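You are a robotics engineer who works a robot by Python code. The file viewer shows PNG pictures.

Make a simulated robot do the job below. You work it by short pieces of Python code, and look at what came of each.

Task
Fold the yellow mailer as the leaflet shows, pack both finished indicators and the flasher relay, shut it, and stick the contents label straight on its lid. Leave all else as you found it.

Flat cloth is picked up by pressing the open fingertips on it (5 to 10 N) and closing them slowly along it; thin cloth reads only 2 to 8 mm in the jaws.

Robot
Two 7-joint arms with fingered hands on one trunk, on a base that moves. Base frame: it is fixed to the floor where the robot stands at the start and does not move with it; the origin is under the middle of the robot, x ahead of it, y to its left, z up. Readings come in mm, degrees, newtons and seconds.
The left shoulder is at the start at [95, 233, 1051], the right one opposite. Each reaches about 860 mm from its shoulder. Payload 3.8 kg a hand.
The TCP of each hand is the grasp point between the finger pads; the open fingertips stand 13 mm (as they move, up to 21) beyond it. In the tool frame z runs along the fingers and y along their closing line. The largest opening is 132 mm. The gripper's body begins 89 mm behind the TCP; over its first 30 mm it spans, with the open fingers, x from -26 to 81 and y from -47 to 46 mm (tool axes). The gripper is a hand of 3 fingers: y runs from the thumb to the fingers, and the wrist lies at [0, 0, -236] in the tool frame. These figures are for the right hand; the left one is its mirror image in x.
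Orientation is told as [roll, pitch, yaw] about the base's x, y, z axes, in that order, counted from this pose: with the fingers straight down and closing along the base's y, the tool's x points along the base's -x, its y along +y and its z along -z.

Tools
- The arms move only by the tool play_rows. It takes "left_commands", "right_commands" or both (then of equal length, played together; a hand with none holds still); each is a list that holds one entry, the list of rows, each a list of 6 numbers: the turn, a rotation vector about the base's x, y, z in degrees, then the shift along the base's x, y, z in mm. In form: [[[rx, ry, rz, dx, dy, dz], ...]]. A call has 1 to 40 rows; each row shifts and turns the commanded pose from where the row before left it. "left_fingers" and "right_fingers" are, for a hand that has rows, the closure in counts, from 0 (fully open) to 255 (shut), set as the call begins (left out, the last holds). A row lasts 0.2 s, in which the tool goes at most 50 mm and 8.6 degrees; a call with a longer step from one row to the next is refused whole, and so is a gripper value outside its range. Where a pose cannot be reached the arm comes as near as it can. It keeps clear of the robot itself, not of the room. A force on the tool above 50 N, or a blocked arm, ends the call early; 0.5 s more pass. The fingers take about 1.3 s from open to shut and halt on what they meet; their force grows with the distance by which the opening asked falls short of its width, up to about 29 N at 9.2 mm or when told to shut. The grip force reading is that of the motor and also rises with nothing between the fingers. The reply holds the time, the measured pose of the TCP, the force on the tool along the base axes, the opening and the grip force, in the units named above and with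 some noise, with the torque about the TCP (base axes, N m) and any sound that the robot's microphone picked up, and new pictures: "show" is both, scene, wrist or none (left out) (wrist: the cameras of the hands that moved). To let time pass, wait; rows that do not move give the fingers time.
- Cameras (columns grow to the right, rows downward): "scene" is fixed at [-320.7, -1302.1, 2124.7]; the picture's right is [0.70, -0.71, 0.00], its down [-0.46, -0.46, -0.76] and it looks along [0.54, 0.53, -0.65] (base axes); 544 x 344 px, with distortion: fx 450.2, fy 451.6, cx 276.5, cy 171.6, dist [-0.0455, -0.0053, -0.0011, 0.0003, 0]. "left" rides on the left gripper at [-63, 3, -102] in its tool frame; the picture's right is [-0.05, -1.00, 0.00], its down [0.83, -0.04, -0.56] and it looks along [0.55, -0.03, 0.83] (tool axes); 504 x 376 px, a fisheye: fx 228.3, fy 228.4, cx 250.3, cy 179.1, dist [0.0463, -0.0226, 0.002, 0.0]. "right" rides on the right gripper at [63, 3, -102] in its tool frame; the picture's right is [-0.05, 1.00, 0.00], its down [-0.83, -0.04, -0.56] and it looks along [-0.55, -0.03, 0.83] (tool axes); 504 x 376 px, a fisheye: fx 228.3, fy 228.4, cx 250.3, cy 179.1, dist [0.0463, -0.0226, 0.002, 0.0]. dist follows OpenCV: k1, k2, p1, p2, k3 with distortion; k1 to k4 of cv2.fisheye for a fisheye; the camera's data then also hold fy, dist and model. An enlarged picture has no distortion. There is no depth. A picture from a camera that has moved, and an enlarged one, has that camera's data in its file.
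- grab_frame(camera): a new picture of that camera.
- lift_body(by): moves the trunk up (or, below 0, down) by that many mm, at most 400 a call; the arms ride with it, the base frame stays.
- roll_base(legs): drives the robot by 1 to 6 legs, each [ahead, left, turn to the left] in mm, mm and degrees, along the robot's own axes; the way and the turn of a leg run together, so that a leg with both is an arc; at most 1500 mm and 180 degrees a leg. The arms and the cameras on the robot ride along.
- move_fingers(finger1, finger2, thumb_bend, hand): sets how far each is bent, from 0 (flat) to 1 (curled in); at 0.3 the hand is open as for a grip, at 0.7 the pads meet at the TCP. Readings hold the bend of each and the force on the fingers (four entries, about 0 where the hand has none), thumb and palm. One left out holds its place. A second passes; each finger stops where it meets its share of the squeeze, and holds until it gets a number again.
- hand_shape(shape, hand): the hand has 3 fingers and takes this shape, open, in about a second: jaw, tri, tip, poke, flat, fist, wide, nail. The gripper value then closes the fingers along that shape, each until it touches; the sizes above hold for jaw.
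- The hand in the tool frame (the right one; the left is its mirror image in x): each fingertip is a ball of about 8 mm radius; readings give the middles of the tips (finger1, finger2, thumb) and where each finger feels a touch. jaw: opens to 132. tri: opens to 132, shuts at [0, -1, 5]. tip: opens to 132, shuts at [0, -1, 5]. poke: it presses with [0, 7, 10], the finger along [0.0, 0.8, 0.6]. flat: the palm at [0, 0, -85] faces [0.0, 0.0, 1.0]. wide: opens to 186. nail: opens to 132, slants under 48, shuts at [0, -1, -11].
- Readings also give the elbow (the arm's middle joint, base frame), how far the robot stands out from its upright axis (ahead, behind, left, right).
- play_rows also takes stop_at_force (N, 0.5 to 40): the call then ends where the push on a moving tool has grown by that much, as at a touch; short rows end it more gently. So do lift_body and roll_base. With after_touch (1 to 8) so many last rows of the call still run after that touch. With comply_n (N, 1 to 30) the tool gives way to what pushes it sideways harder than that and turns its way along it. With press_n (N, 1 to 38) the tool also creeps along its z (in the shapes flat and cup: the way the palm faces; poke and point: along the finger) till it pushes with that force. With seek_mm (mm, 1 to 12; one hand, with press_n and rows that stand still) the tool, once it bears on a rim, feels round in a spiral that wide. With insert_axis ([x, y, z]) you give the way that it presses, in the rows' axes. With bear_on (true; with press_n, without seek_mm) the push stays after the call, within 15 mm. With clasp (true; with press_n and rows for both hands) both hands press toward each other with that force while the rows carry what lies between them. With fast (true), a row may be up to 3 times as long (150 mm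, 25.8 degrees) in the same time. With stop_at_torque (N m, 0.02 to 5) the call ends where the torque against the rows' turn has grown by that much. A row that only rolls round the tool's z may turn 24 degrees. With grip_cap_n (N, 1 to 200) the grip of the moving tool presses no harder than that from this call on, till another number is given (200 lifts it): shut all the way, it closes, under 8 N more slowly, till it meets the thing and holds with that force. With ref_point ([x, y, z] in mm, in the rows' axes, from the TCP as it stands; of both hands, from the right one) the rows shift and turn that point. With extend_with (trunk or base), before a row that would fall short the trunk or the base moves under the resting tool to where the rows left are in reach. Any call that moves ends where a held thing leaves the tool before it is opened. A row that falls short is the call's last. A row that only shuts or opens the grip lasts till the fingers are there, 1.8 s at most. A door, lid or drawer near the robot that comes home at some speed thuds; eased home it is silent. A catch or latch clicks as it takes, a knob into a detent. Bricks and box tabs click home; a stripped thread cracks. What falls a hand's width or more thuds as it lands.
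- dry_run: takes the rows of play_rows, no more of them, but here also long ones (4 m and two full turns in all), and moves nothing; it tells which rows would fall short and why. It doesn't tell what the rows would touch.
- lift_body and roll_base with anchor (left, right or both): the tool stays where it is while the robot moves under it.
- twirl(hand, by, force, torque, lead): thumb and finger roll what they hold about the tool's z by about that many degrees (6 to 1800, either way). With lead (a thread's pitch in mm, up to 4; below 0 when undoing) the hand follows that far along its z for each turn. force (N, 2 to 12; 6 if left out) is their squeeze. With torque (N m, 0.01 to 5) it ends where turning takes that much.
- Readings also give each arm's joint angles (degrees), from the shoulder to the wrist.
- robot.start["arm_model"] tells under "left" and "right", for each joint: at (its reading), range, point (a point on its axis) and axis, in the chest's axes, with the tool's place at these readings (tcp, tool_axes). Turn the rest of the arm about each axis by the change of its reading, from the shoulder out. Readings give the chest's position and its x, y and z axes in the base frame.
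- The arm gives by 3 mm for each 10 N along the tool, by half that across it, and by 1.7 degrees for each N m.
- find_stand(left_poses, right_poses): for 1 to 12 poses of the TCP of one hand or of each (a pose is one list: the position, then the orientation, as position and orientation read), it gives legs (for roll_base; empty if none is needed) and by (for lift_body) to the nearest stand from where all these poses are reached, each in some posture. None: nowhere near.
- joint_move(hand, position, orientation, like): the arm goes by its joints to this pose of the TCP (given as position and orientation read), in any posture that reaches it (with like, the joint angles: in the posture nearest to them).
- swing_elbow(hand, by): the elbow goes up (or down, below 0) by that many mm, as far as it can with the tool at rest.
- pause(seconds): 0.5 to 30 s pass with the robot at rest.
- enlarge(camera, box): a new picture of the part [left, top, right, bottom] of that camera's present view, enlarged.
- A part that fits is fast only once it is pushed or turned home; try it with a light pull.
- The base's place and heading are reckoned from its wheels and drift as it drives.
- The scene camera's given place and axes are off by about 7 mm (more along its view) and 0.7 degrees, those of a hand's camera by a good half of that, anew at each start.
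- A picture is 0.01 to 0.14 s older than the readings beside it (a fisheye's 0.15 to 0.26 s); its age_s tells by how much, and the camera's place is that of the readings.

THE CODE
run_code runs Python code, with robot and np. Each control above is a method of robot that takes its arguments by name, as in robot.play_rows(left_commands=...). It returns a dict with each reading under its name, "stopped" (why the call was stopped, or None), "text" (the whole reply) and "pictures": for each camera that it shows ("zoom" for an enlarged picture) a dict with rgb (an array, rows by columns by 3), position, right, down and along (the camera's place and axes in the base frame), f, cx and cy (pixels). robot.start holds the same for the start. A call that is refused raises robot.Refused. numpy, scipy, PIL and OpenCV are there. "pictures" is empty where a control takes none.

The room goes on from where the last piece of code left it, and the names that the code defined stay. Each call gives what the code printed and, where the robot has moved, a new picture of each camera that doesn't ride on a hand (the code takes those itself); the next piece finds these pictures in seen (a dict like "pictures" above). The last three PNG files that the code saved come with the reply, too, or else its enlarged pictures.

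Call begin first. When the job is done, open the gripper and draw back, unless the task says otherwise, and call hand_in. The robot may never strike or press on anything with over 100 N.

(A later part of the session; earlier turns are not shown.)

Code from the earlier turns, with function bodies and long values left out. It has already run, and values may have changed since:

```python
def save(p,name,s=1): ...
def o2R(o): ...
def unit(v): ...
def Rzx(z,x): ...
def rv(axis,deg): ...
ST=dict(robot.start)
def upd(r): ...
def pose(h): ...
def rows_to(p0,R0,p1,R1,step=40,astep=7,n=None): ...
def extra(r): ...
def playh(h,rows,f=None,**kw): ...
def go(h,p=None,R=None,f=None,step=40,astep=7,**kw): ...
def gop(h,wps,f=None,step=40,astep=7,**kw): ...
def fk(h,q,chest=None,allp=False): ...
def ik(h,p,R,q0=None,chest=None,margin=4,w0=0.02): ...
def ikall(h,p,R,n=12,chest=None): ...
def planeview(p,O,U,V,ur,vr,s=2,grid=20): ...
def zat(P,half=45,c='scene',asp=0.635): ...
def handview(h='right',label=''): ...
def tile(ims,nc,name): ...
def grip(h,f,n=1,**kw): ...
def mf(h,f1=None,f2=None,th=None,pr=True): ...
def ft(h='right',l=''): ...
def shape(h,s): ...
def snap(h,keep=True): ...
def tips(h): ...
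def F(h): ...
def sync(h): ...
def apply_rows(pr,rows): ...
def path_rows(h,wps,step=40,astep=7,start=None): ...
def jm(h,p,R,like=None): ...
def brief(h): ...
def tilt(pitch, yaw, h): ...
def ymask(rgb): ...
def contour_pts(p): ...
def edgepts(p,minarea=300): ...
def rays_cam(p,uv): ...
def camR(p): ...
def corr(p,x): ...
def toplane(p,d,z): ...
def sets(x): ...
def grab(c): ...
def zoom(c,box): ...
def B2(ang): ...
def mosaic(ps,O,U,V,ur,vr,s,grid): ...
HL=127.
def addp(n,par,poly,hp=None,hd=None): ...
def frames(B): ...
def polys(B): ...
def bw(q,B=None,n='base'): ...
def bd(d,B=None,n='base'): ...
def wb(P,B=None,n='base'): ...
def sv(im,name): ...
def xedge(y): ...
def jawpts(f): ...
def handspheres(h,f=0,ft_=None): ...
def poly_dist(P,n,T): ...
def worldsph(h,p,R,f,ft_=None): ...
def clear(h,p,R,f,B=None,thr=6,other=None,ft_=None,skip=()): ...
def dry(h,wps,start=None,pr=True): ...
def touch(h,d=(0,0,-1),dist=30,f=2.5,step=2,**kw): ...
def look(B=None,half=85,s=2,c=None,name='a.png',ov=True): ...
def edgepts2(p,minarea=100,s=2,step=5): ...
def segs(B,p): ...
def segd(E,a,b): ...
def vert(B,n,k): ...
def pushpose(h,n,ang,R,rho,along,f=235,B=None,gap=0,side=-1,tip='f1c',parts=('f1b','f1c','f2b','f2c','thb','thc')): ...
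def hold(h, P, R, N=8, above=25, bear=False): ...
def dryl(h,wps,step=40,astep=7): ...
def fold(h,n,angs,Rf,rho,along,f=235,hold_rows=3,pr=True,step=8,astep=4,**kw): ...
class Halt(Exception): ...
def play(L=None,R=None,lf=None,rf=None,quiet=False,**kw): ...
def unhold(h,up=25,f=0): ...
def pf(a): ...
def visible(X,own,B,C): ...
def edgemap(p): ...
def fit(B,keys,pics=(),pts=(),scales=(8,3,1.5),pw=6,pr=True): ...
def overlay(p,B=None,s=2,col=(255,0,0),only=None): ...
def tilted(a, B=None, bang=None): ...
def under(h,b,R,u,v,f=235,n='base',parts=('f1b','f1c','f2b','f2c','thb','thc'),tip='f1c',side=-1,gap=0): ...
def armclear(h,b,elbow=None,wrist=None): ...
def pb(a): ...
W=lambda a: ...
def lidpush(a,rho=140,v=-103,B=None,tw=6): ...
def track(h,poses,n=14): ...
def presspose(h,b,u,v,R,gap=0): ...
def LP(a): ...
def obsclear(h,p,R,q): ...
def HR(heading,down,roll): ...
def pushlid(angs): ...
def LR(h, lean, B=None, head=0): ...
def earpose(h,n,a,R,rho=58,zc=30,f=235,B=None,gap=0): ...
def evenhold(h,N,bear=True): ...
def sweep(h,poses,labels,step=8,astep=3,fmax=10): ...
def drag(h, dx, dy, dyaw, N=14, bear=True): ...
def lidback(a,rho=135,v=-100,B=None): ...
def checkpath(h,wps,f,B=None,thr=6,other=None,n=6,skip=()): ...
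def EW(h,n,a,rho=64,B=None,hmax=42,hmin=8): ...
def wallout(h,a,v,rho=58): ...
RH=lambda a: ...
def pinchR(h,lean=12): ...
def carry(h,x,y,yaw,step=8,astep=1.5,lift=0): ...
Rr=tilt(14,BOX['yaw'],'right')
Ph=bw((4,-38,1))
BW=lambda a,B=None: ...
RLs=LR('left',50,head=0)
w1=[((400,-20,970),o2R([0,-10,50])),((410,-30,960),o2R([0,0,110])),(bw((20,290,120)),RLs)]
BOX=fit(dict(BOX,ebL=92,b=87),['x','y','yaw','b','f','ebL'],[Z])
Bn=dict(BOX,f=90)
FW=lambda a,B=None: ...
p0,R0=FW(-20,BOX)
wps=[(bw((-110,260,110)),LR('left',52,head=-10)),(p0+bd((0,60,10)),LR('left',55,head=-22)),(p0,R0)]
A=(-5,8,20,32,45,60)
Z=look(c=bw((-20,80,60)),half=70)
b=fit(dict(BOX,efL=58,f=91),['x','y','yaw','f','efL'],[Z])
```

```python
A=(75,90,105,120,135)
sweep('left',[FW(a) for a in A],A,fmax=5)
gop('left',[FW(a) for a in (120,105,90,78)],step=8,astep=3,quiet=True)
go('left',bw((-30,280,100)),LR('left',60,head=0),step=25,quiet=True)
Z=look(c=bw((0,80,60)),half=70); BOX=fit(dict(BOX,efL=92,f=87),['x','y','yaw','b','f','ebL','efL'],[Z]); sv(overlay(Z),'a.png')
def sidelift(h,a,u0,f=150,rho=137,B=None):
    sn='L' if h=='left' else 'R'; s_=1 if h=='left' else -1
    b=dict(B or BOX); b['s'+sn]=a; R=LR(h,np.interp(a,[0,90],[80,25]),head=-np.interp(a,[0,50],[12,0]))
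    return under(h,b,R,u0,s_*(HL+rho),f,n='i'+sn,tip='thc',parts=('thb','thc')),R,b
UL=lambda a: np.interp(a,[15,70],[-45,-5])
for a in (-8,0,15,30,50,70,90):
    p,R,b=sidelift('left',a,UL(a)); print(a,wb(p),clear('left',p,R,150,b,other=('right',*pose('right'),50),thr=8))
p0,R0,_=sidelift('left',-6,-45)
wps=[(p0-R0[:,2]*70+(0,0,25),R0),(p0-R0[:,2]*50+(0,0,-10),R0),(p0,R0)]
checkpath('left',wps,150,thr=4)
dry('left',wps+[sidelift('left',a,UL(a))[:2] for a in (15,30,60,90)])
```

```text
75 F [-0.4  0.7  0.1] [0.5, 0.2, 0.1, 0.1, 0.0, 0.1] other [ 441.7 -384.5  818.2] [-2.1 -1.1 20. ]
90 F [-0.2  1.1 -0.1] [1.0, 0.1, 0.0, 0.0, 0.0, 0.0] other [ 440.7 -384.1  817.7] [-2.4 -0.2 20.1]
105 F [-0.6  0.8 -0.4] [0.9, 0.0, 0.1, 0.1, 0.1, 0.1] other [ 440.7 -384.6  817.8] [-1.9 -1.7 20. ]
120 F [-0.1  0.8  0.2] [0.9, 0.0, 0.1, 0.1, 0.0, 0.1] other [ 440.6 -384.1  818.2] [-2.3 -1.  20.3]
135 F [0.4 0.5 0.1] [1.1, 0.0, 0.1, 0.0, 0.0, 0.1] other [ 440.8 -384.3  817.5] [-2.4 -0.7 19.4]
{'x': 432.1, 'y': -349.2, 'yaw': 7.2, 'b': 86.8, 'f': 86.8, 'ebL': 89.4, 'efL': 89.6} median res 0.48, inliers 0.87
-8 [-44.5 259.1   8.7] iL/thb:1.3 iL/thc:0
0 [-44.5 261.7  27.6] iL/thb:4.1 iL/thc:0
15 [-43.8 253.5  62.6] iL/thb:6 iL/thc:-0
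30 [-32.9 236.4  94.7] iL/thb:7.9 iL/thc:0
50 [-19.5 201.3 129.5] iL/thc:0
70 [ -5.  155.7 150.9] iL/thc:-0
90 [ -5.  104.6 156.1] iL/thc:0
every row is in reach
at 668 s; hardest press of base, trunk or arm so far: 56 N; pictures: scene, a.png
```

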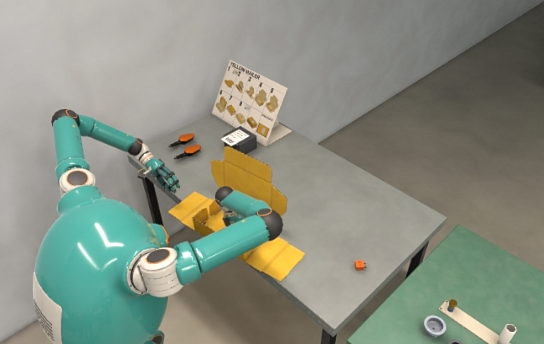

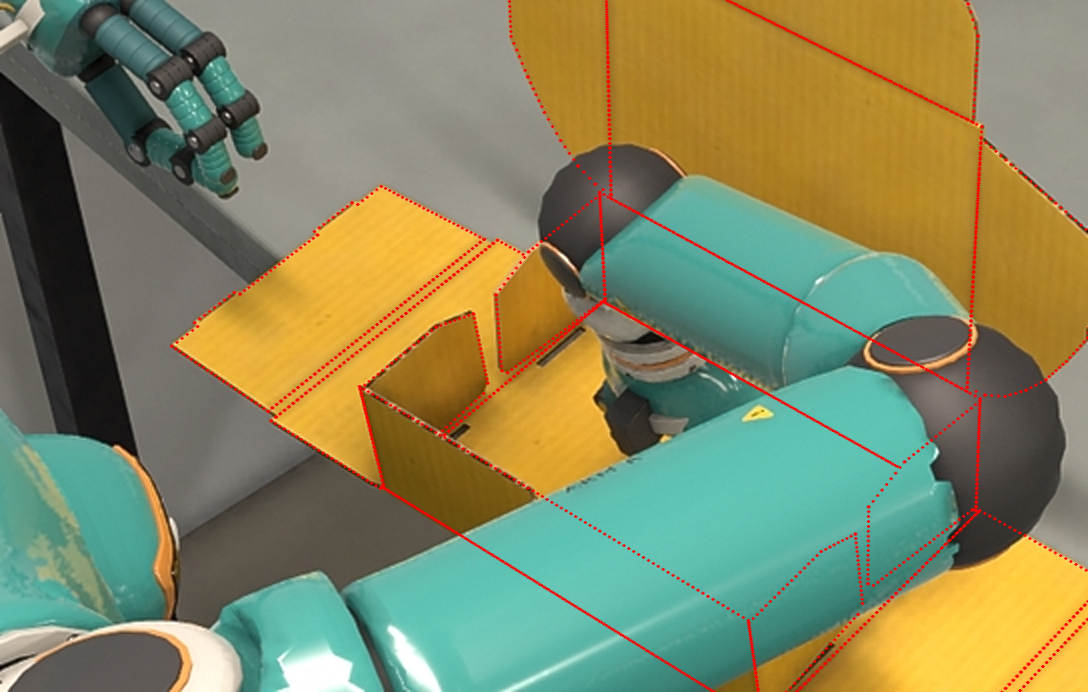

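```python
grip('left',150,quiet=True)
gop('left',wps,step=15)
A=(3,10,20,30,42,55,68,80,90)
sweep('left',[sidelift('left',a,UL(a))[:2] for a in A],A,fmax=7)
Z=look(c=bw((0,110,70)),half=70); b=fit(dict(BOX,sL=84,pL=6,iL=6),['x','y','yaw','sL','pL','iL'],[Z]); sv(overlay(Z,b),'a.png')
```

```text
L p [354.1 -94.5 814.7] err [-1.3  2.3 -0.7] o [  79.9    0.2 -161. ] F [ 0.1 -0.6 -0.4] w 53.3 ff [0.1, 0.0, 0.0, 0.1, 0.0, 0.0] q [71, 81, -115, 94, 40, 59, 18]
3 F [ 0.3 -0.1 -0.4] [0.1, 0.0, 0.0, 0.0, 0.5, 0.0] other [ 440.6 -382.4  819. ] [-2.1  0.2 19.7]
10 F [-0.3  0.5 -0.6] [0.0, 0.0, 0.1, 0.0, 0.8, 0.0] other [ 440.7 -382.6  818.7] [-2.  -1.1 19. ]
20 F [-0.3  0.  -1.2] [0.0, 0.0, 0.0, 0.0, 0.9, 0.0] other [ 440.8 -382.6  818.7] [-1.8 -0.6 19.3]
30 F [-0.7  0.4 -0.8] [0.0, 0.0, 0.1, 0.0, 0.9, 0.1] other [ 440.8 -382.5  818.7] [-1.8 -0.6 19.1]
42 F [-0.7  0.3 -0.6] [0.0, 0.1, 0.0, 0.1, 1.0, 0.1] other [ 440.8 -382.6  818.7] [-1.8 -0.8 20.2]
55 F [ 0.1  1.  -0.6] [0.0, 0.1, 0.0, 0.1, 1.0, 0.1] other [ 443.1 -385.2  817.8] [-0.9 -0.4 20.1]
68 F [-0.5  1.1  0.2] [0.0, 0.1, 0.0, 0.0, 1.1, 0.0] other [ 443.2 -385.1  817.4] [ 0.1 -0.2 19. ]
80 F [-0.1  0.8 -0.1] [0.0, 0.0, 0.1, 0.0, 0.9, 0.0] other [ 443.3 -384.9  817.6] [-0.1 -0.6 19.8]
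90 F [ 0.1  1.  -0.5] [0.0, 0.1, 0.1, 0.0, 0.9, 0.0] other [ 443.3 -384.8  817.6] [-0.1 -0.6 20.9]
{'x': 432.3, 'y': -350.5, 'yaw': 7.2, 'sL': 84.0, 'pL': 11.2, 'iL': 2.9} median res 0.59, inliers 0.80
at 686 s; hardest press of base, trunk or arm so far: 56 N; pictures: scene, a.png
```

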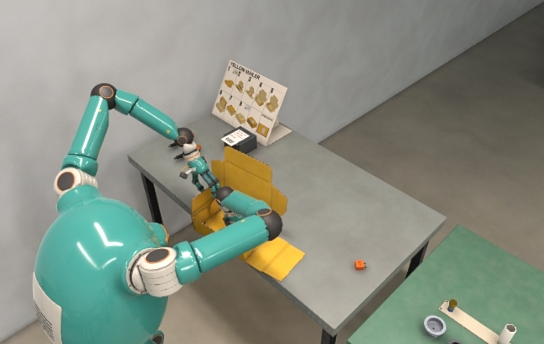

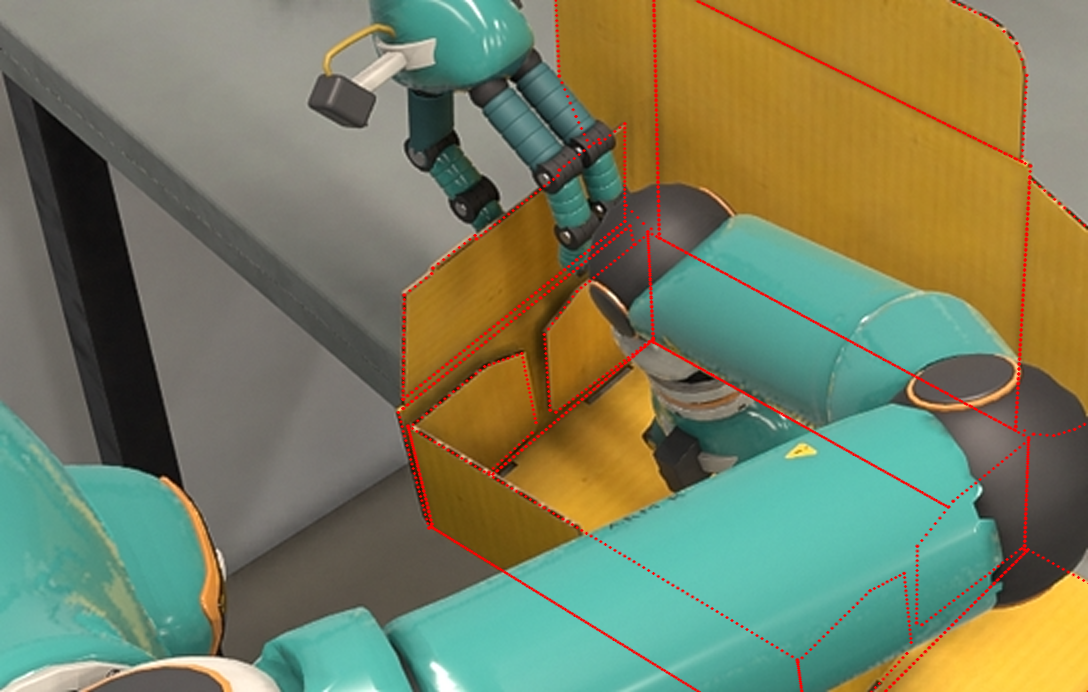

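```python
gop('left',[sidelift('left',a,UL(a))[:2] for a in (80,68,55,45)],step=10,astep=3,quiet=True)
p,R=pose('left'); go('left',p+bd((0,45,25)),quiet=True)
Z=look(c=bw((0,110,70)),half=70); BOX=fit(dict(BOX,sL=52,pL=1,iL=1),['x','y','yaw','sL','iL'],[Z]); sv(overlay(Z),'a.png')
def rollpose(h,psi,rho=50,zt=None,gapT=1.5,gapA=0,B=None,u0=0,sw=90):
    sn='L' if h=='left' else 'R'; s_=1 if h=='left' else -1
    b=dict(B or BOX); b['s'+sn]=sw; b['p'+sn]=psi/2; b['i'+sn]=psi/2
    zt=np.interp(psi,[0,110,150,180],[55,55,45,32]) if zt is None else zt
    A=bw((u0,s_*(212.6+rho),-(9+gapA)),b,'i'+sn); T=bw((u0,s_*(HL+zt),-(9+gapT)),dict(b,**{'s'+sn:90}),'s'+sn)
    y=unit(A-T); x=bd((-s_*-1,0,0))*1.0
    x=bd((1,0,0)) if h=='left' else bd((-1,0,0))
    R=np.stack([x,y,np.cross(x,y)],1); D=np.linalg.norm(A-T)
    f=float(np.interp(D,[20.6,47,81,119,149],[235,200,128,50,0]))
    return (A+T)/2-R@np.array([0,-0.7,4.5]),R,f,b
for psi in (0,30,60,90,110,130,150,165,180):
    p,R,f,b=rollpose('left',psi); print(psi,wb(p),'lean %.0f f %.0f'%(np.degrees(np.arctan2(-R[:,2]@bd((0,1,0)),-R[2,2])),f),clear('left',p,R,f,b,other=('right',*pose('right'),50),thr=5),'|',clear('right',*pose('right'),50,b,thr=25,skip=('base','f','b','l','ebR','efR')).split('table')[0])
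dry('left',[rollpose('left',a)[:2] for a in (0,30,60,90,130,150,180)])
```

```text
{'x': 432.2, 'y': -350.4, 'yaw': 7.2, 'sL': 50.3, 'iL': 2.2} median res 0.44, inliers 0.82
0 [ -0.  141.2  96.1] lean 89 f 129 sL/thc:2 iL/f1c:-0.5 iL/f2c:-0.5 | sR/f2c:23.9 
30 [  0.  126.8  96.3] lean 69 f 123 sL/thc:2.3 iL/f1c:-0.6 iL/f2c:-0.6 | sR/f2c:23.9 
60 [  0.  114.2  89.7] lean 50 f 127 sL/thc:2.4 iL/f1c:-0.7 iL/f2c:-0.7 | sR/f2c:23.9 
90 [ -0.  106.6  78.1] lean 30 f 140 sL/thc:2.3 iL/f1c:-0.8 iL/f2c:-0.8 hand/f1c-tha:39.2 | iL/tha:19.8 iL/thb:21.6 sR/f2c:23.9 
110 [ -0.  105.2  69.1] lean 16 f 154 sL/thc:2.1 iL/f1c:-0.9 iL/f2c:-0.9 hand/f1c-tha:30.7 | iL/tha:13.6 iL/thb:14.1 sR/f2c:23.9 
130 [  0.  107.1  57.9] lean 6 f 171 efL/thc:4.9 ebL/thc:4.7 sL/thc:1.8 iL/f1c:-0.9 iL/f2c:-0.9 hand/f1b-tha:26 | iL/thb:24.8 sR/f2c:23.9 
150 [ -0.  111.8  48. ] lean -3 f 195 efL/thc:4.4 ebL/thc:4.2 sL/thc:1.3 iL/f1c:-0.9 iL/f2c:-0.9 hand/f1b-tha:26.5 | sR/f2c:23.9 
165 [  0.  117.   40.7] lean -7 f 211 efL/thc:3.9 ebL/thc:3.7 sL/thc:1 iL/f1c:-0.2 iL/f2c:-0.2 hand/f1a-tha:26.1 | sR/f2c:23.9 
180 [ -0.  123.4  35. ] lean -6 f 228 efL/thc:3.4 ebL/thc:3.1 sL/thc:0.5 iL/f1c:1 iL/f2c:1 hand/f1a-tha:32.5 | sR/f2c:23.9 
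every row is in reach
at 690 s; hardest press of base, trunk or arm so far: 56 N; pictures: scene, a.png
```

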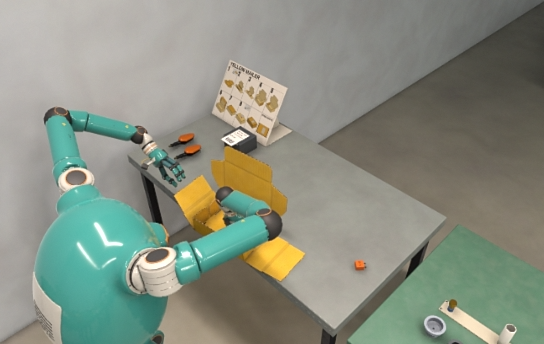

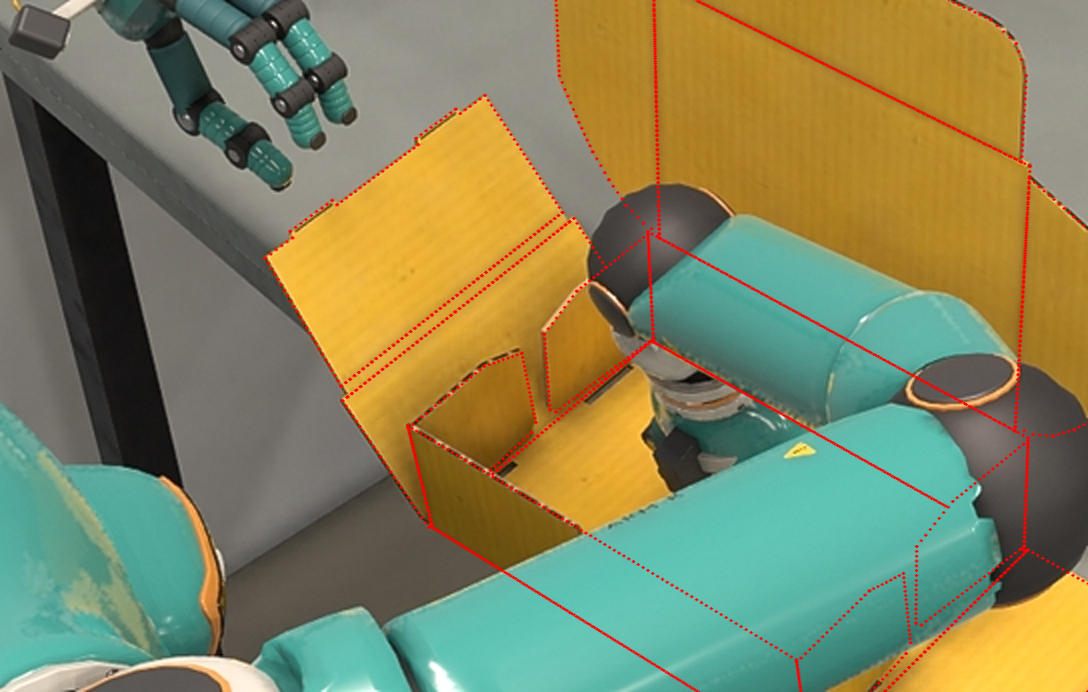

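```python
def sidepush(h,a,f=200,rho=135,lean=86):
    sn='L' if h=='left' else 'R'; s_=1 if h=='left' else -1
    b=dict(BOX); b['s'+sn]=a; b['p'+sn]=0; b['i'+sn]=0; R=LR(h,lean)
    return under(h,b,R,-12 if h=='right' else -12,s_*(HL+rho),f,n='i'+sn,tip='f1c',parts=('f1b','f1c','f2b','f2c')),R,b
for a in (44,50,70,90):
    p,R,b=sidepush('left',a); print(a,wb(p),clear('left',p,R,200,b,thr=6))
p0,R0,_=sidepush('left',44)
wps=[(bw((-10,300,150)),LR('left',65)),(p0+bd((0,50,5)),R0),(p0,R0)]
checkpath('left',wps,200,thr=4)
assert dry('left',wps+[sidepush('left',a)[:2] for a in (70,90)]+[rollpose('left',a)[:2] for a in (0,30,60,90,130,150,180)])
gop('left',wps,f=200,step=20)
A=(55,68,80,88)
sweep('left',[sidepush('left',a)[:2] for a in A],A,fmax=6)
def rollstep(h,psi,**kw):
    p,R,f,b=rollpose(h,psi,**kw)
    rows=path_rows(h,[(p,R)],3.5,2.5)
    try: playh(h,rows+[[0]*6]*3,f=int(round(f)),quiet=True,grip_cap_n=200)
    except Halt as e: print('halt',e); raise
    o='left' if h=='right' else 'right'
    T=np.array([wb(t) for t in tips(h)])
    print(psi,'f',int(f),'F',F(h),ST[h+'_finger forces'],'tips(v,z)',T[0,1:],T[2,1:],'w',ST[h+'_grip_width'],'o',F(o))
    return b
for psi in (5,18,30,45,60): b=rollstep('left',psi)
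Z=look(c=bw((0,110,70)),half=60); b=fit(b,['x','y','yaw','sL','iL'],[Z]); sv(overlay(Z,b),'a.png'); save(snap('left',False),'b.png',2)
```

```text
44 [ -0.  237.4  65.2] iL/f1b:-0 iL/f1c:0.5 iL/f2b:-0 iL/f2c:0.5
50 [  0.  227.2  76. ] iL/f1b:1.2 iL/f1c:0 iL/f2b:1.2 iL/f2c:0
70 [ -0.  188.2 102.2] iL/f1c:-0 iL/f2c:-0
90 [ -0.  142.5 113.4] pL/thc:4.7 iL/f1c:0 iL/f2c:0 iL/thc:4.2
every row is in reach
L p [ 401.8 -111.   866.4] err [-0.9  3.9 -0.8] o [  86.1   -0.1 -172.9] F [ 0.6 -0.6  0.9] w 28.4 ff [0.0, 0.2, 0.1, 0.0, 0.0, 0.0] q [72, 75, -104, 80, 26, 71, 37]
55 F [-0.1 -0.2 -0.3] [0.1, 0.1, 0.0, 0.1, 0.0, 0.0] other [ 442.3 -384.4  818.3] [-0.1 -0.3 20.5]
68 F [-0.   0.2 -0.4] [0.3, 0.2, 0.0, 0.0, 0.1, 0.0] other [ 442.4 -384.2  818.1] [ 0.3  0.3 20.3]
80 F [ 0.2  0.4 -0.1] [0.2, 0.3, 0.0, 0.0, 0.1, 0.1] other [ 442.4 -384.2  818. ] [ 0.1 -0.3 20.3]
88 F [ 0.3  0.8 -0.2] [0.4, 0.2, 0.1, 0.0, 0.1, 0.0] other [ 442.4 -384.4  817.9] [-0.  -0.2 20.1]
5 f 127 F [0.2 0.7 0.6] [0.5, 0.0, 0.1, 0.0, 0.1, 0.0] tips(v,z) [131.9 137.6] [139.   54.9] w 66.7 o [-0.1  0.7 20.4]
18 f 124 F [ 0.1  1.3 -0.1] [1.4, 0.1, 0.1, 0.1, 0.0, 0.1] tips(v,z) [119.1 137.1] [139.6  54.7] w 67.9 o [ 0.1 -0.5 20.4]
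30 f 122 F [-0.2  1.7  1.3] [1.0, 1.1, 0.1, 0.0, 0.0, 0.1] tips(v,z) [108.1 134.4] [139.4  55.1] w 67.9 o [ 0.1 -0.1 20.2]
45 f 123 F [0.1 1.8 1.3] [1.2, 0.7, 0.0, 0.1, 0.1, 0.0] tips(v,z) [ 98.2 128.1] [140.6  56.3] w 67.2 o [-0.7 -0.1 20.9]
60 f 126 F [-0.3  1.9  1.5] [1.8, 0.0, 0.0, 0.1, 0.0, 0.0] tips(v,z) [ 84.5 119.4] [137.4  57. ] w 65.9 o [-0.8 -0.2 20.3]
{'x': 432.8, 'y': -351.6, 'yaw': 7.5, 'sL': 87.4, 'iL': 32.3} median res 0.45, inliers 0.83
at 709 s; hardest press of base, trunk or arm so far: 56 N; pictures: scene, a.png, b.png
```

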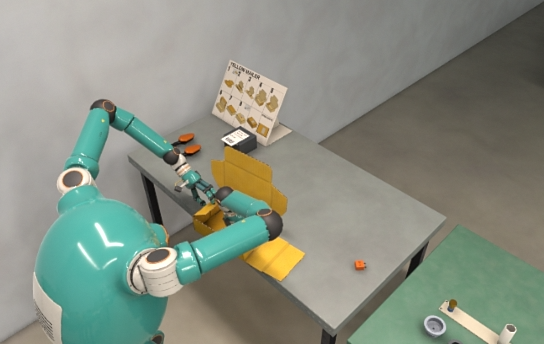

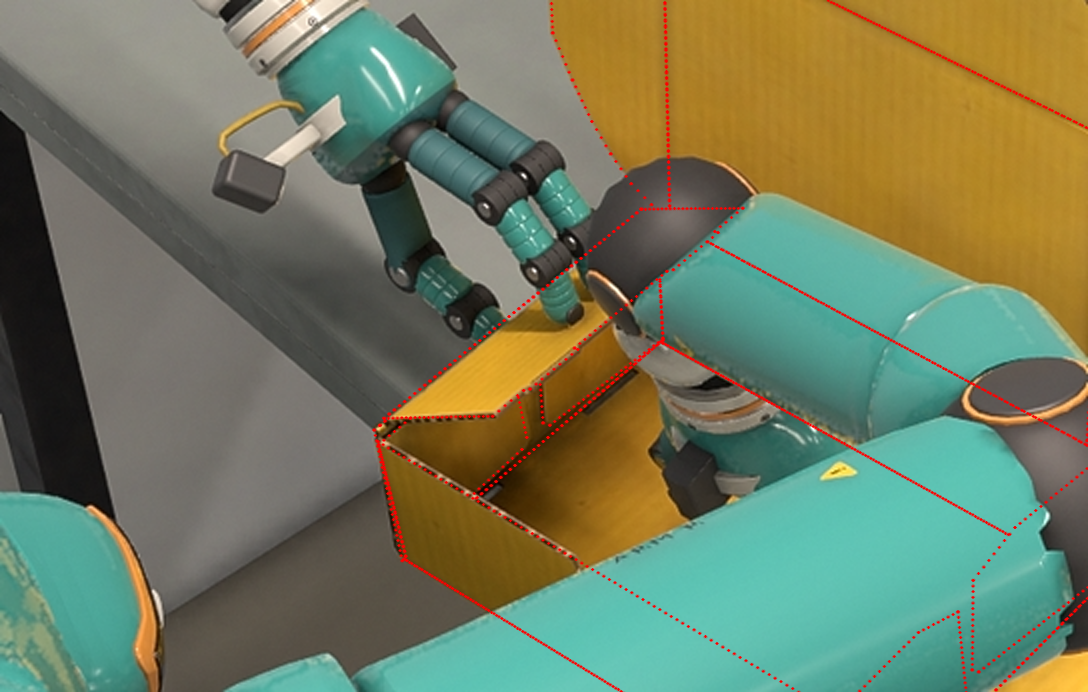

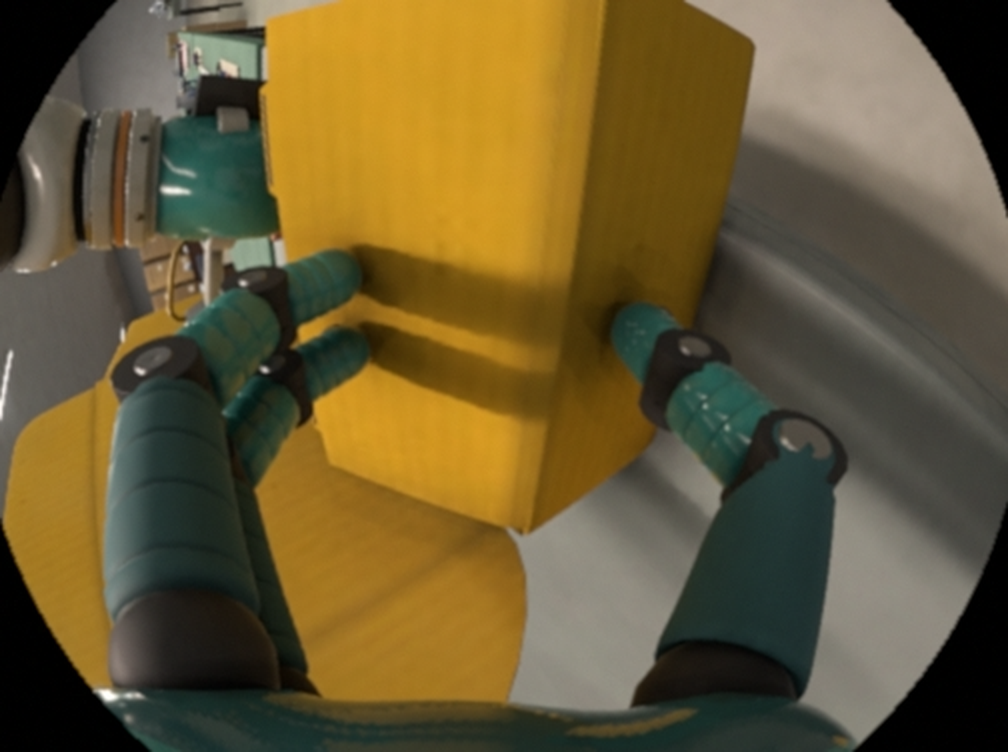

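```python
BOX.update({k:b[k] for k in('x','y','yaw')})
for psi in (75,90,102,114,125,135):
    b=rollstep('left',psi,gapT=0.5)
    if max(ST['left_finger forces'])>12: break
Z=look(c=bw((0,110,50)),half=50); Lp=snap('left',False); b=fit(b,['sL','iL'],[Z]); sv(overlay(Z,b),'a.png'); sv(overlay(Lp,b),'b.png'); save(grab('right'),'c.png',2)
```

```text
75 f 133 F [0.5 4.7 2.2] [0.5, 1.3, 0.0, 0.1, 2.7, 0.1] tips(v,z) [ 82.2 105.5] [138.3  58.4] w 57.4 o [-0.6 -0.7 19.9]
90 f 142 F [0.1 1.5 2.3] [1.7, 0.2, 0.0, 0.1, 1.2, 0.1] tips(v,z) [72.3 95.4] [137.8  58.7] w 58.0 o [-0.8 -0.6 21.9]
102 f 150 F [-0.6  2.3  2.2] [1.1, 0.4, 0.0, 0.0, 1.9, 0.0] tips(v,z) [73.2 83.1] [138.2  57.8] w 52.9 o [ 0.1 -0.6 19.5]
114 f 159 F [-0.3  1.8  2.8] [0.8, 0.6, 0.0, 0.0, 1.0, 0.0] tips(v,z) [72.9 70.5] [138.1  55.5] w 50.2 o [-0.1 -0.  21.9]
125 f 168 F [-0.6  2.6  3.9] [0.7, 0.7, 0.0, 0.0, 2.8, 0.0] tips(v,z) [78.1 62. ] [137.9  53.9] w 44.9 o [ 0.3 -0.2 20.9]
135 f 178 F [-0.5  4.5  4.5] [1.0, 0.8, 0.0, 0.0, 3.1, 0.0] tips(v,z) [82.1 55. ] [137.5  51.3] w 39.4 o [ 0.3 -1.5 21.2]
{'sL': 87.9, 'iL': 84.5} median res 0.44, inliers 0.82
at 720 s; hardest press of base, trunk or arm so far: 56 N; pictures: scene, a.png, b.png, c.png
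```

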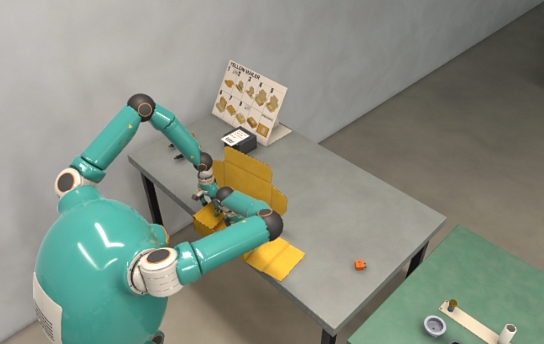

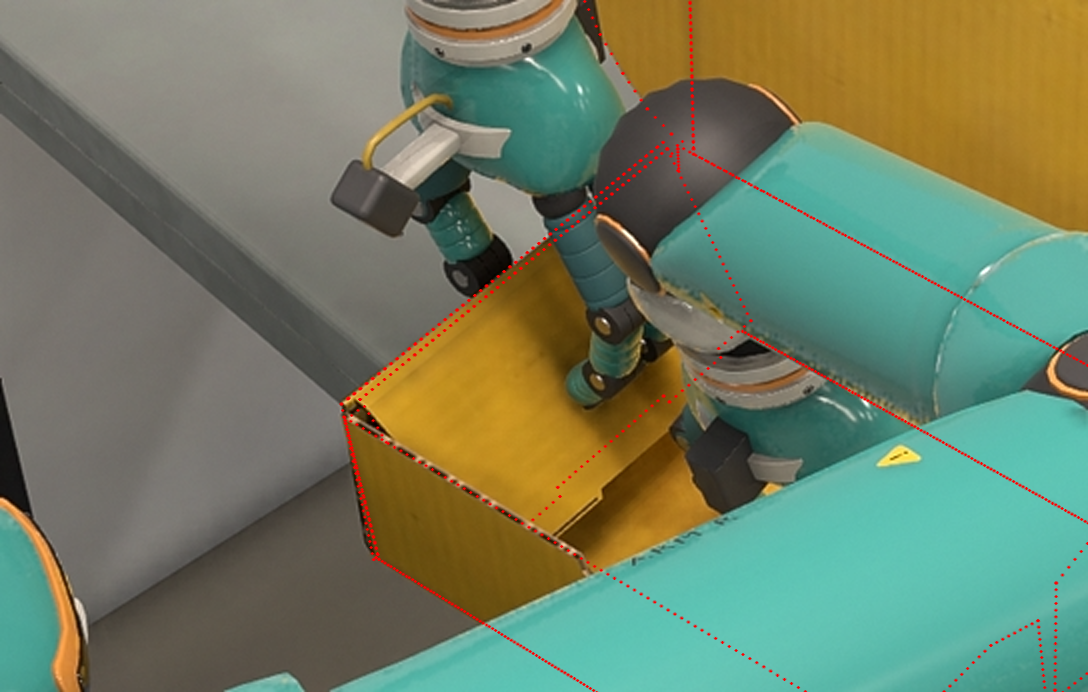

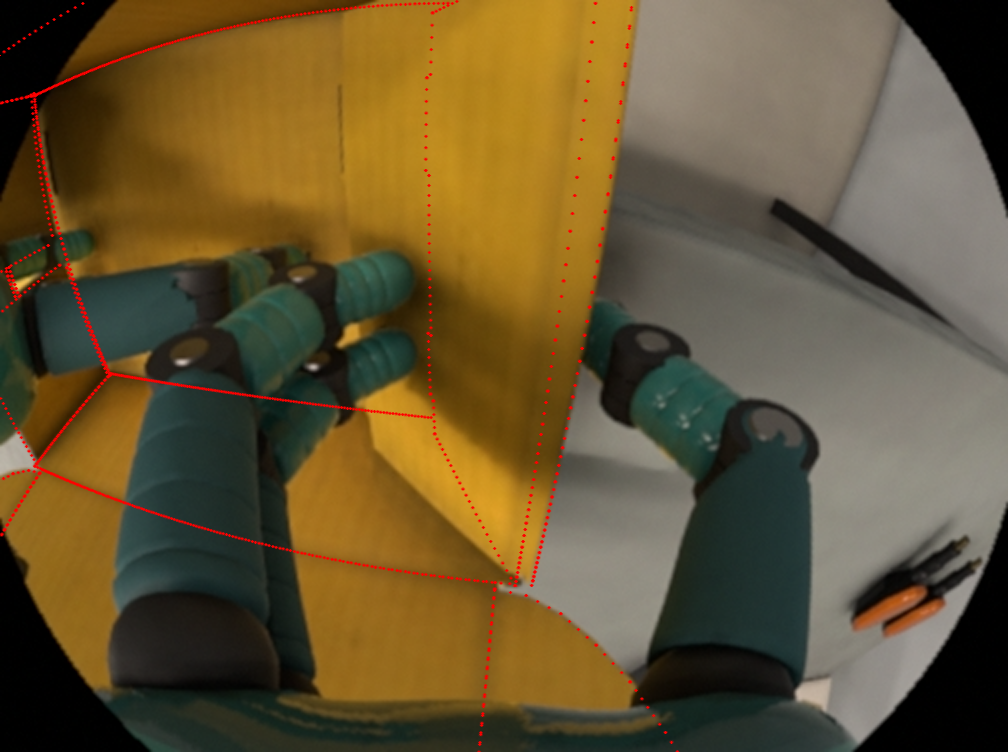

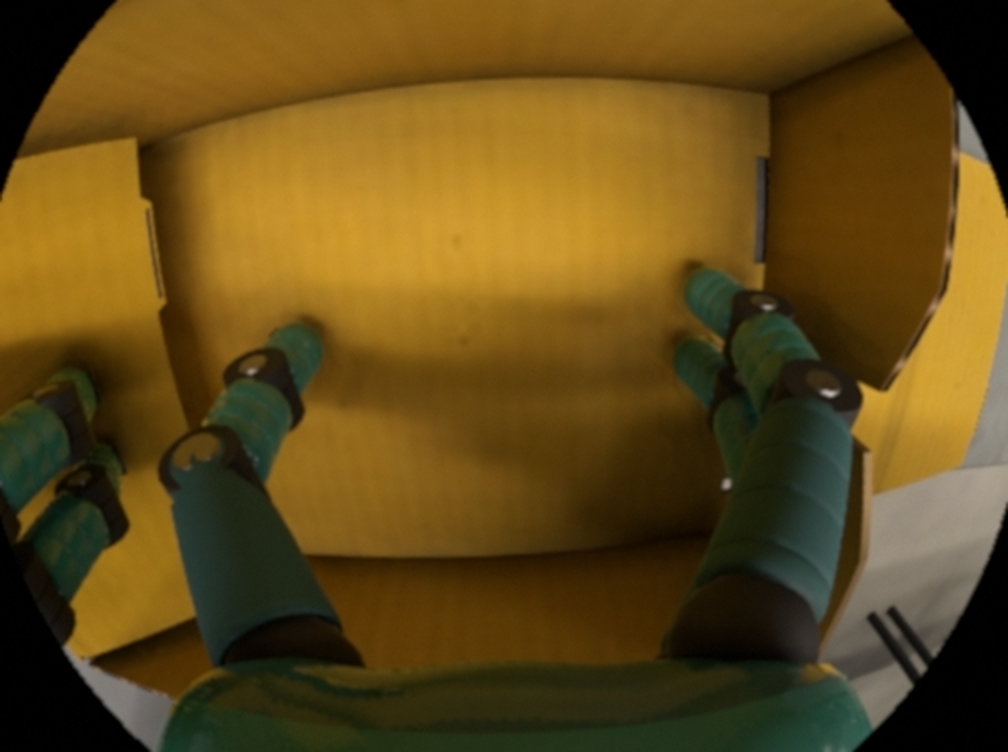

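```python
for psi in (144,152,160,167,174):
    b=rollstep('left',psi,gapT=1.0)
    if max(ST['left_finger forces'])>14: break
save(grab('right'),'c.png',2); save(snap('left',False),'b.png',2)
```

```text
144 f 187 F [0.7 3.  3.6] [1.1, 0.9, 0.0, 0.1, 1.7, 0.0] tips(v,z) [86.  45.7] [135.7  45.6] w 34.6 o [ 0.7 -1.2 21.1]
152 f 198 F [-0.2  2.1  2.9] [1.0, 1.0, 0.0, 0.0, 2.1, 0.1] tips(v,z) [91. 43.] [135.5  47. ] w 29.3 o [ 1.2 -2.1 20.6]
160 f 206 F [0.5 2.8 5.5] [0.7, 1.2, 0.0, 0.0, 2.6, 0.0] tips(v,z) [97.7 38.6] [136.4  43.6] w 24.1 o [ 1.5 -1.4 20.5]
167 f 213 F [ 0.9 -2.3  3.5] [4.0, 4.2, 0.1, 0.0, 5.4, 0.1] tips(v,z) [97.7 36.2] [134.9  42.7] w 23.2 o [ 1.7  0.1 19.6]
174 f 221 F [-1.3 -4.7 10.3] [9.2, 9.1, 0.1, 0.1, 12.5, 0.0] tips(v,z) [101.9  35.4] [136.2  40.5] w 22.7 o [ 2.2  1.9 22.2]
at 728 s; hardest press of base, trunk or arm so far: 56 N; pictures: scene, c.png, b.png
```

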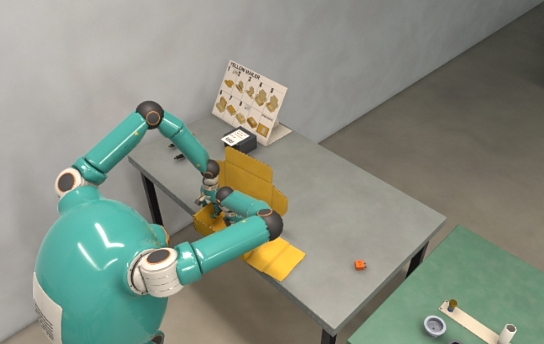

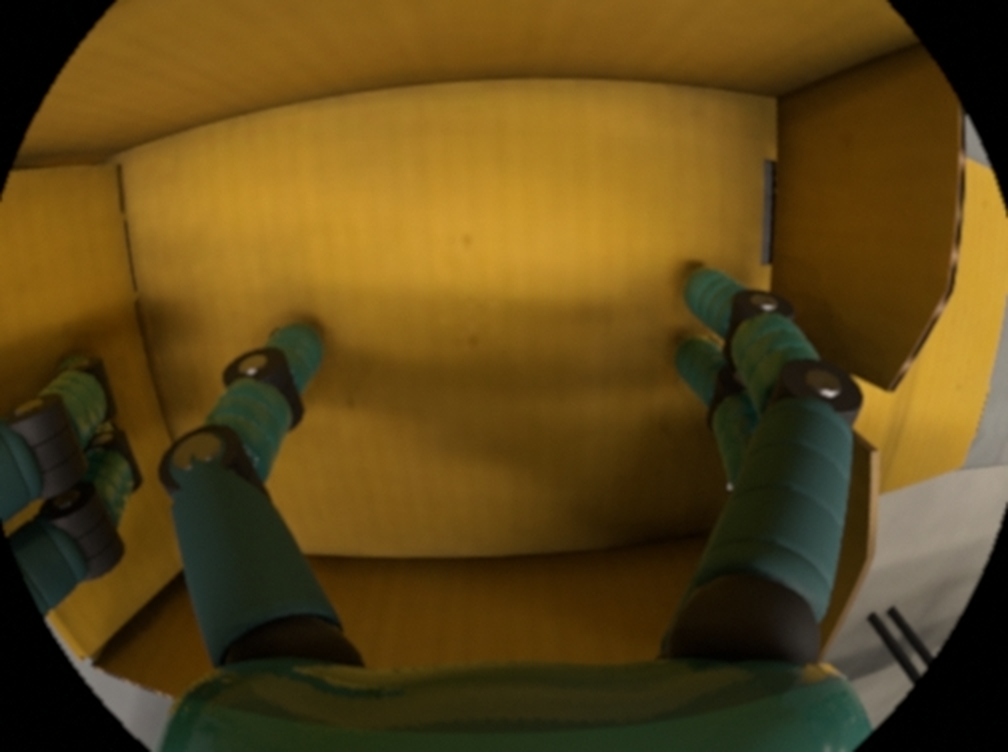

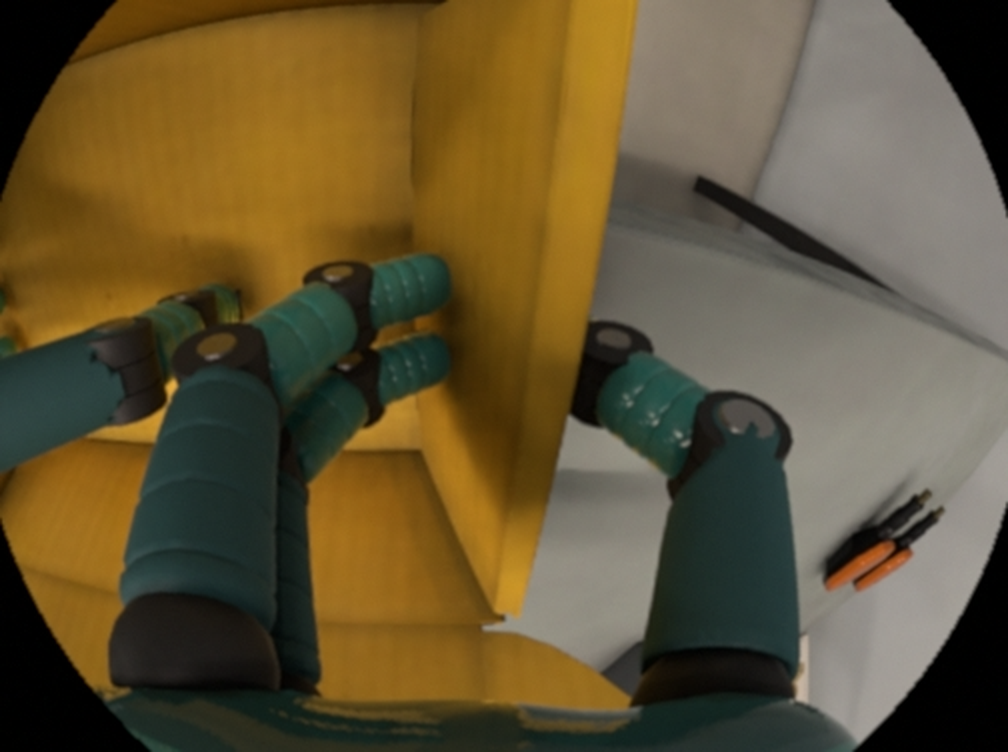

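```python
def rep(h,l=''):
    T=np.array([wb(t) for t in tips(h)]); print(l,'F',F(h),ST[h+'_finger forces'],'tips(v,z)',T[0,1:],T[2,1:],'w',ST[h+'_grip_width'],'g',ST[h+'_gripper_force'])
for i in range(6):
    playh('left',[list(np.r_[0,0,0,bd((0,-0.3,1.0))])]+[[0]*6]*3,quiet=True); rep('left')
    if F('left')[2]<0: break
for f in (228,236,245):
    playh('left',[[0]*6]*5,f=f,quiet=True); rep('left',f)
save(grab('right'),'c.png',2)
```

```text
F [ 0.  -5.2  7.8] [9.1, 9.1, 0.0, 0.0, 12.9, 0.0] tips(v,z) [101.9  35.5] [136.2  40.5] w 22.6 g 16.1
 F [ 0.7 -4.8  5.4] [8.4, 8.3, 0.0, 0.0, 11.7, 0.1] tips(v,z) [101.9  35.7] [136.2  40.8] w 22.6 g 16.1
 F [ 0.  -4.6  1.3] [7.3, 7.4, 0.0, 0.0, 11.1, 0.1] tips(v,z) [102.7  37. ] [137.   42.1] w 22.6 g 16.1
 F [ 0.2 -4.3  0.7] [7.4, 7.5, 0.0, 0.1, 11.0, 0.0] tips(v,z) [102.7  37. ] [137.   42.1] w 22.6 g 16.3
 F [ 0.3 -4.5  0.3] [6.6, 6.6, 0.0, 0.1, 9.5, 0.0] tips(v,z) [102.7  37.3] [137.   42.4] w 22.3 g 16.0
 F [ 0.5 -4.8 -0.3] [5.3, 5.7, 0.1, 0.0, 7.3, 0.0] tips(v,z) [101.7  37.6] [135.3  41.2] w 21.1 g 11.6
228 F [ 0.2 -2.1  0. ] [5.2, 6.1, 0.0, 0.0, 9.5, 0.0] tips(v,z) [105.7  38.9] [136.7  42.4] w 17.3 g 13.5
236 F [-0.3 -2.   0.1] [6.4, 7.0, 0.0, 0.1, 12.5, 0.0] tips(v,z) [108.9  37.9] [136.1  41. ] w 14.5 g 16.0
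245 F [-0.5  1.5 -0. ] [6.5, 7.8, 0.1, 0.1, 16.6, 0.0] tips(v,z) [113.4  38.2] [134.9  40.8] w 10.9 g 19.3
at 740 s; hardest press of base, trunk or arm so far: 56 N; pictures: scene, c.png
```

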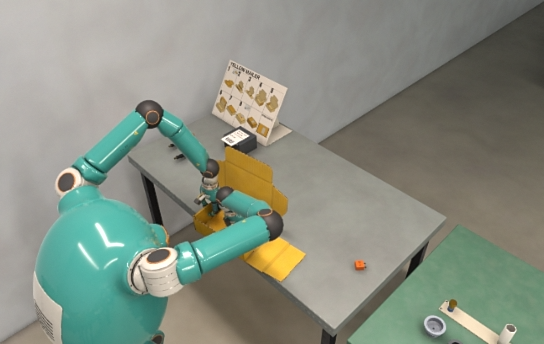

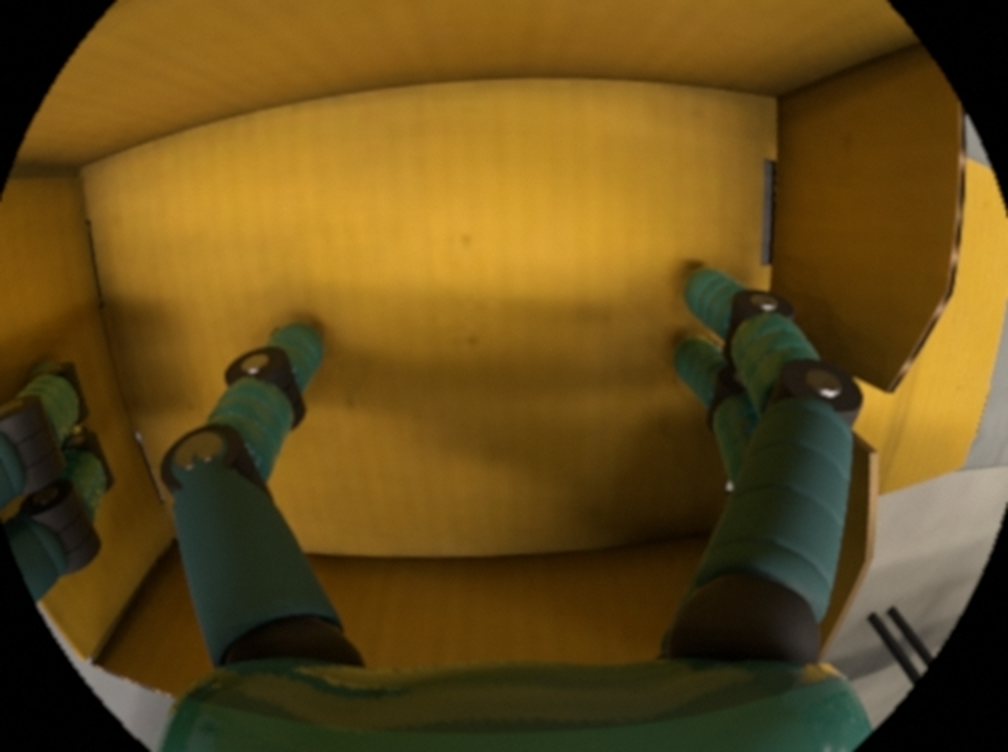

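```python
r=playh('left',[[0]*6]*5,f=255,quiet=True); rep('left',255); print([l for l in r['text'].split('\n') if not l.startswith(('left','right'))])
save(zoom('right',[0,80,130,280]),'c.png',2)
```

```text
255 F [-0.9  2.7 -0.1] [10.4, 11.4, 0.1, 0.0, 24.6, 0.0] tips(v,z) [113.3  38.2] [134.8  40.8] w 10.0 g 28.9
['t: 741.1', 'trunk travel left (down, up): [-444.0, 38.0]', 'robot x, y, heading: [-53.7, -348.6, -0.1]', 'stands out: [550.0, 280.0, 300.0, 375.0]', 'chest position: [-38.9, -347.6, 1147.7]', 'chest axes: [[0.9587, -0.0055, -0.2845], [0.0056, 1.0, -0.0004], [0.2845, -0.0012, 0.9587]]', 'hardest press of base, trunk or arm so far: 56 N', 'stops so far: 1']
at 741 s; hardest press of base, trunk or arm so far: 56 N; pictures: scene, c.png
```

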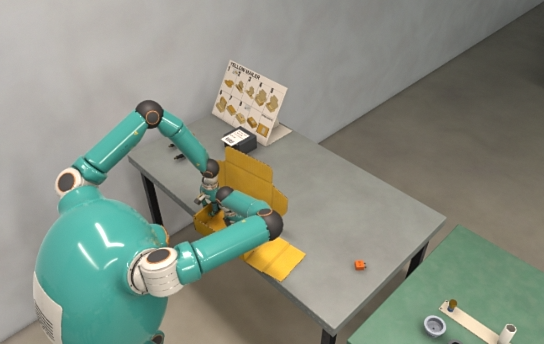

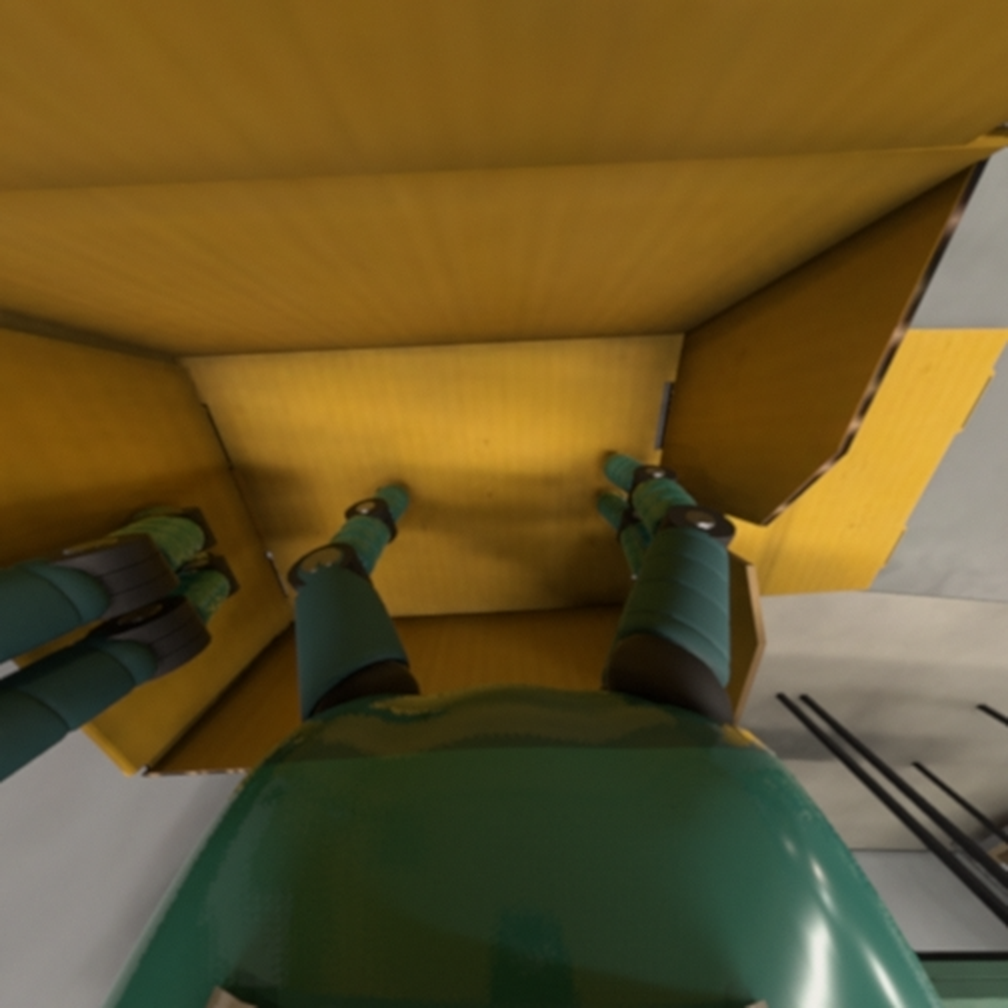

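```python
for f in (238,228,218,205):
    try: playh('left',[[0]*6]*5,f=f,quiet=True)
    except Halt as e: print(e)
    rep('left',f)
save(grab('right'),'c.png',2); save(grab('left'),'b.png',2)
```

```text
>> heard: click, click
238 F [-0.8  2.3 -0. ] [0.1, 0.0, 0.0, 0.0, 2.4, 0.1] tips(v,z) [109.9  39. ] [136.1  42.5] w 9.1 g 0.2
   >> heard: click, click
228 F [-0.5  0.7 -0.5] [0.0, 0.1, 0.0, 0.0, 1.1, 0.1] tips(v,z) [105.9  38.9] [136.5  43.8] w 13.6 g 0.0
218 F [-0.1  0.3  0.3] [0.0, 0.1, 0.1, 0.0, 0.0, 0.0] tips(v,z) [103.6  38.2] [138.8  43.5] w 17.8 g 0.0
205 F [-0.1  0.2 -0.1] [0.0, 0.1, 0.1, 0.1, 0.1, 0.0] tips(v,z) [100.6  38. ] [142.6  44.4] w 24.3 g 0.1
at 747 s; hardest press of base, trunk or arm so far: 56 N; pictures: scene, c.png, b.png
```

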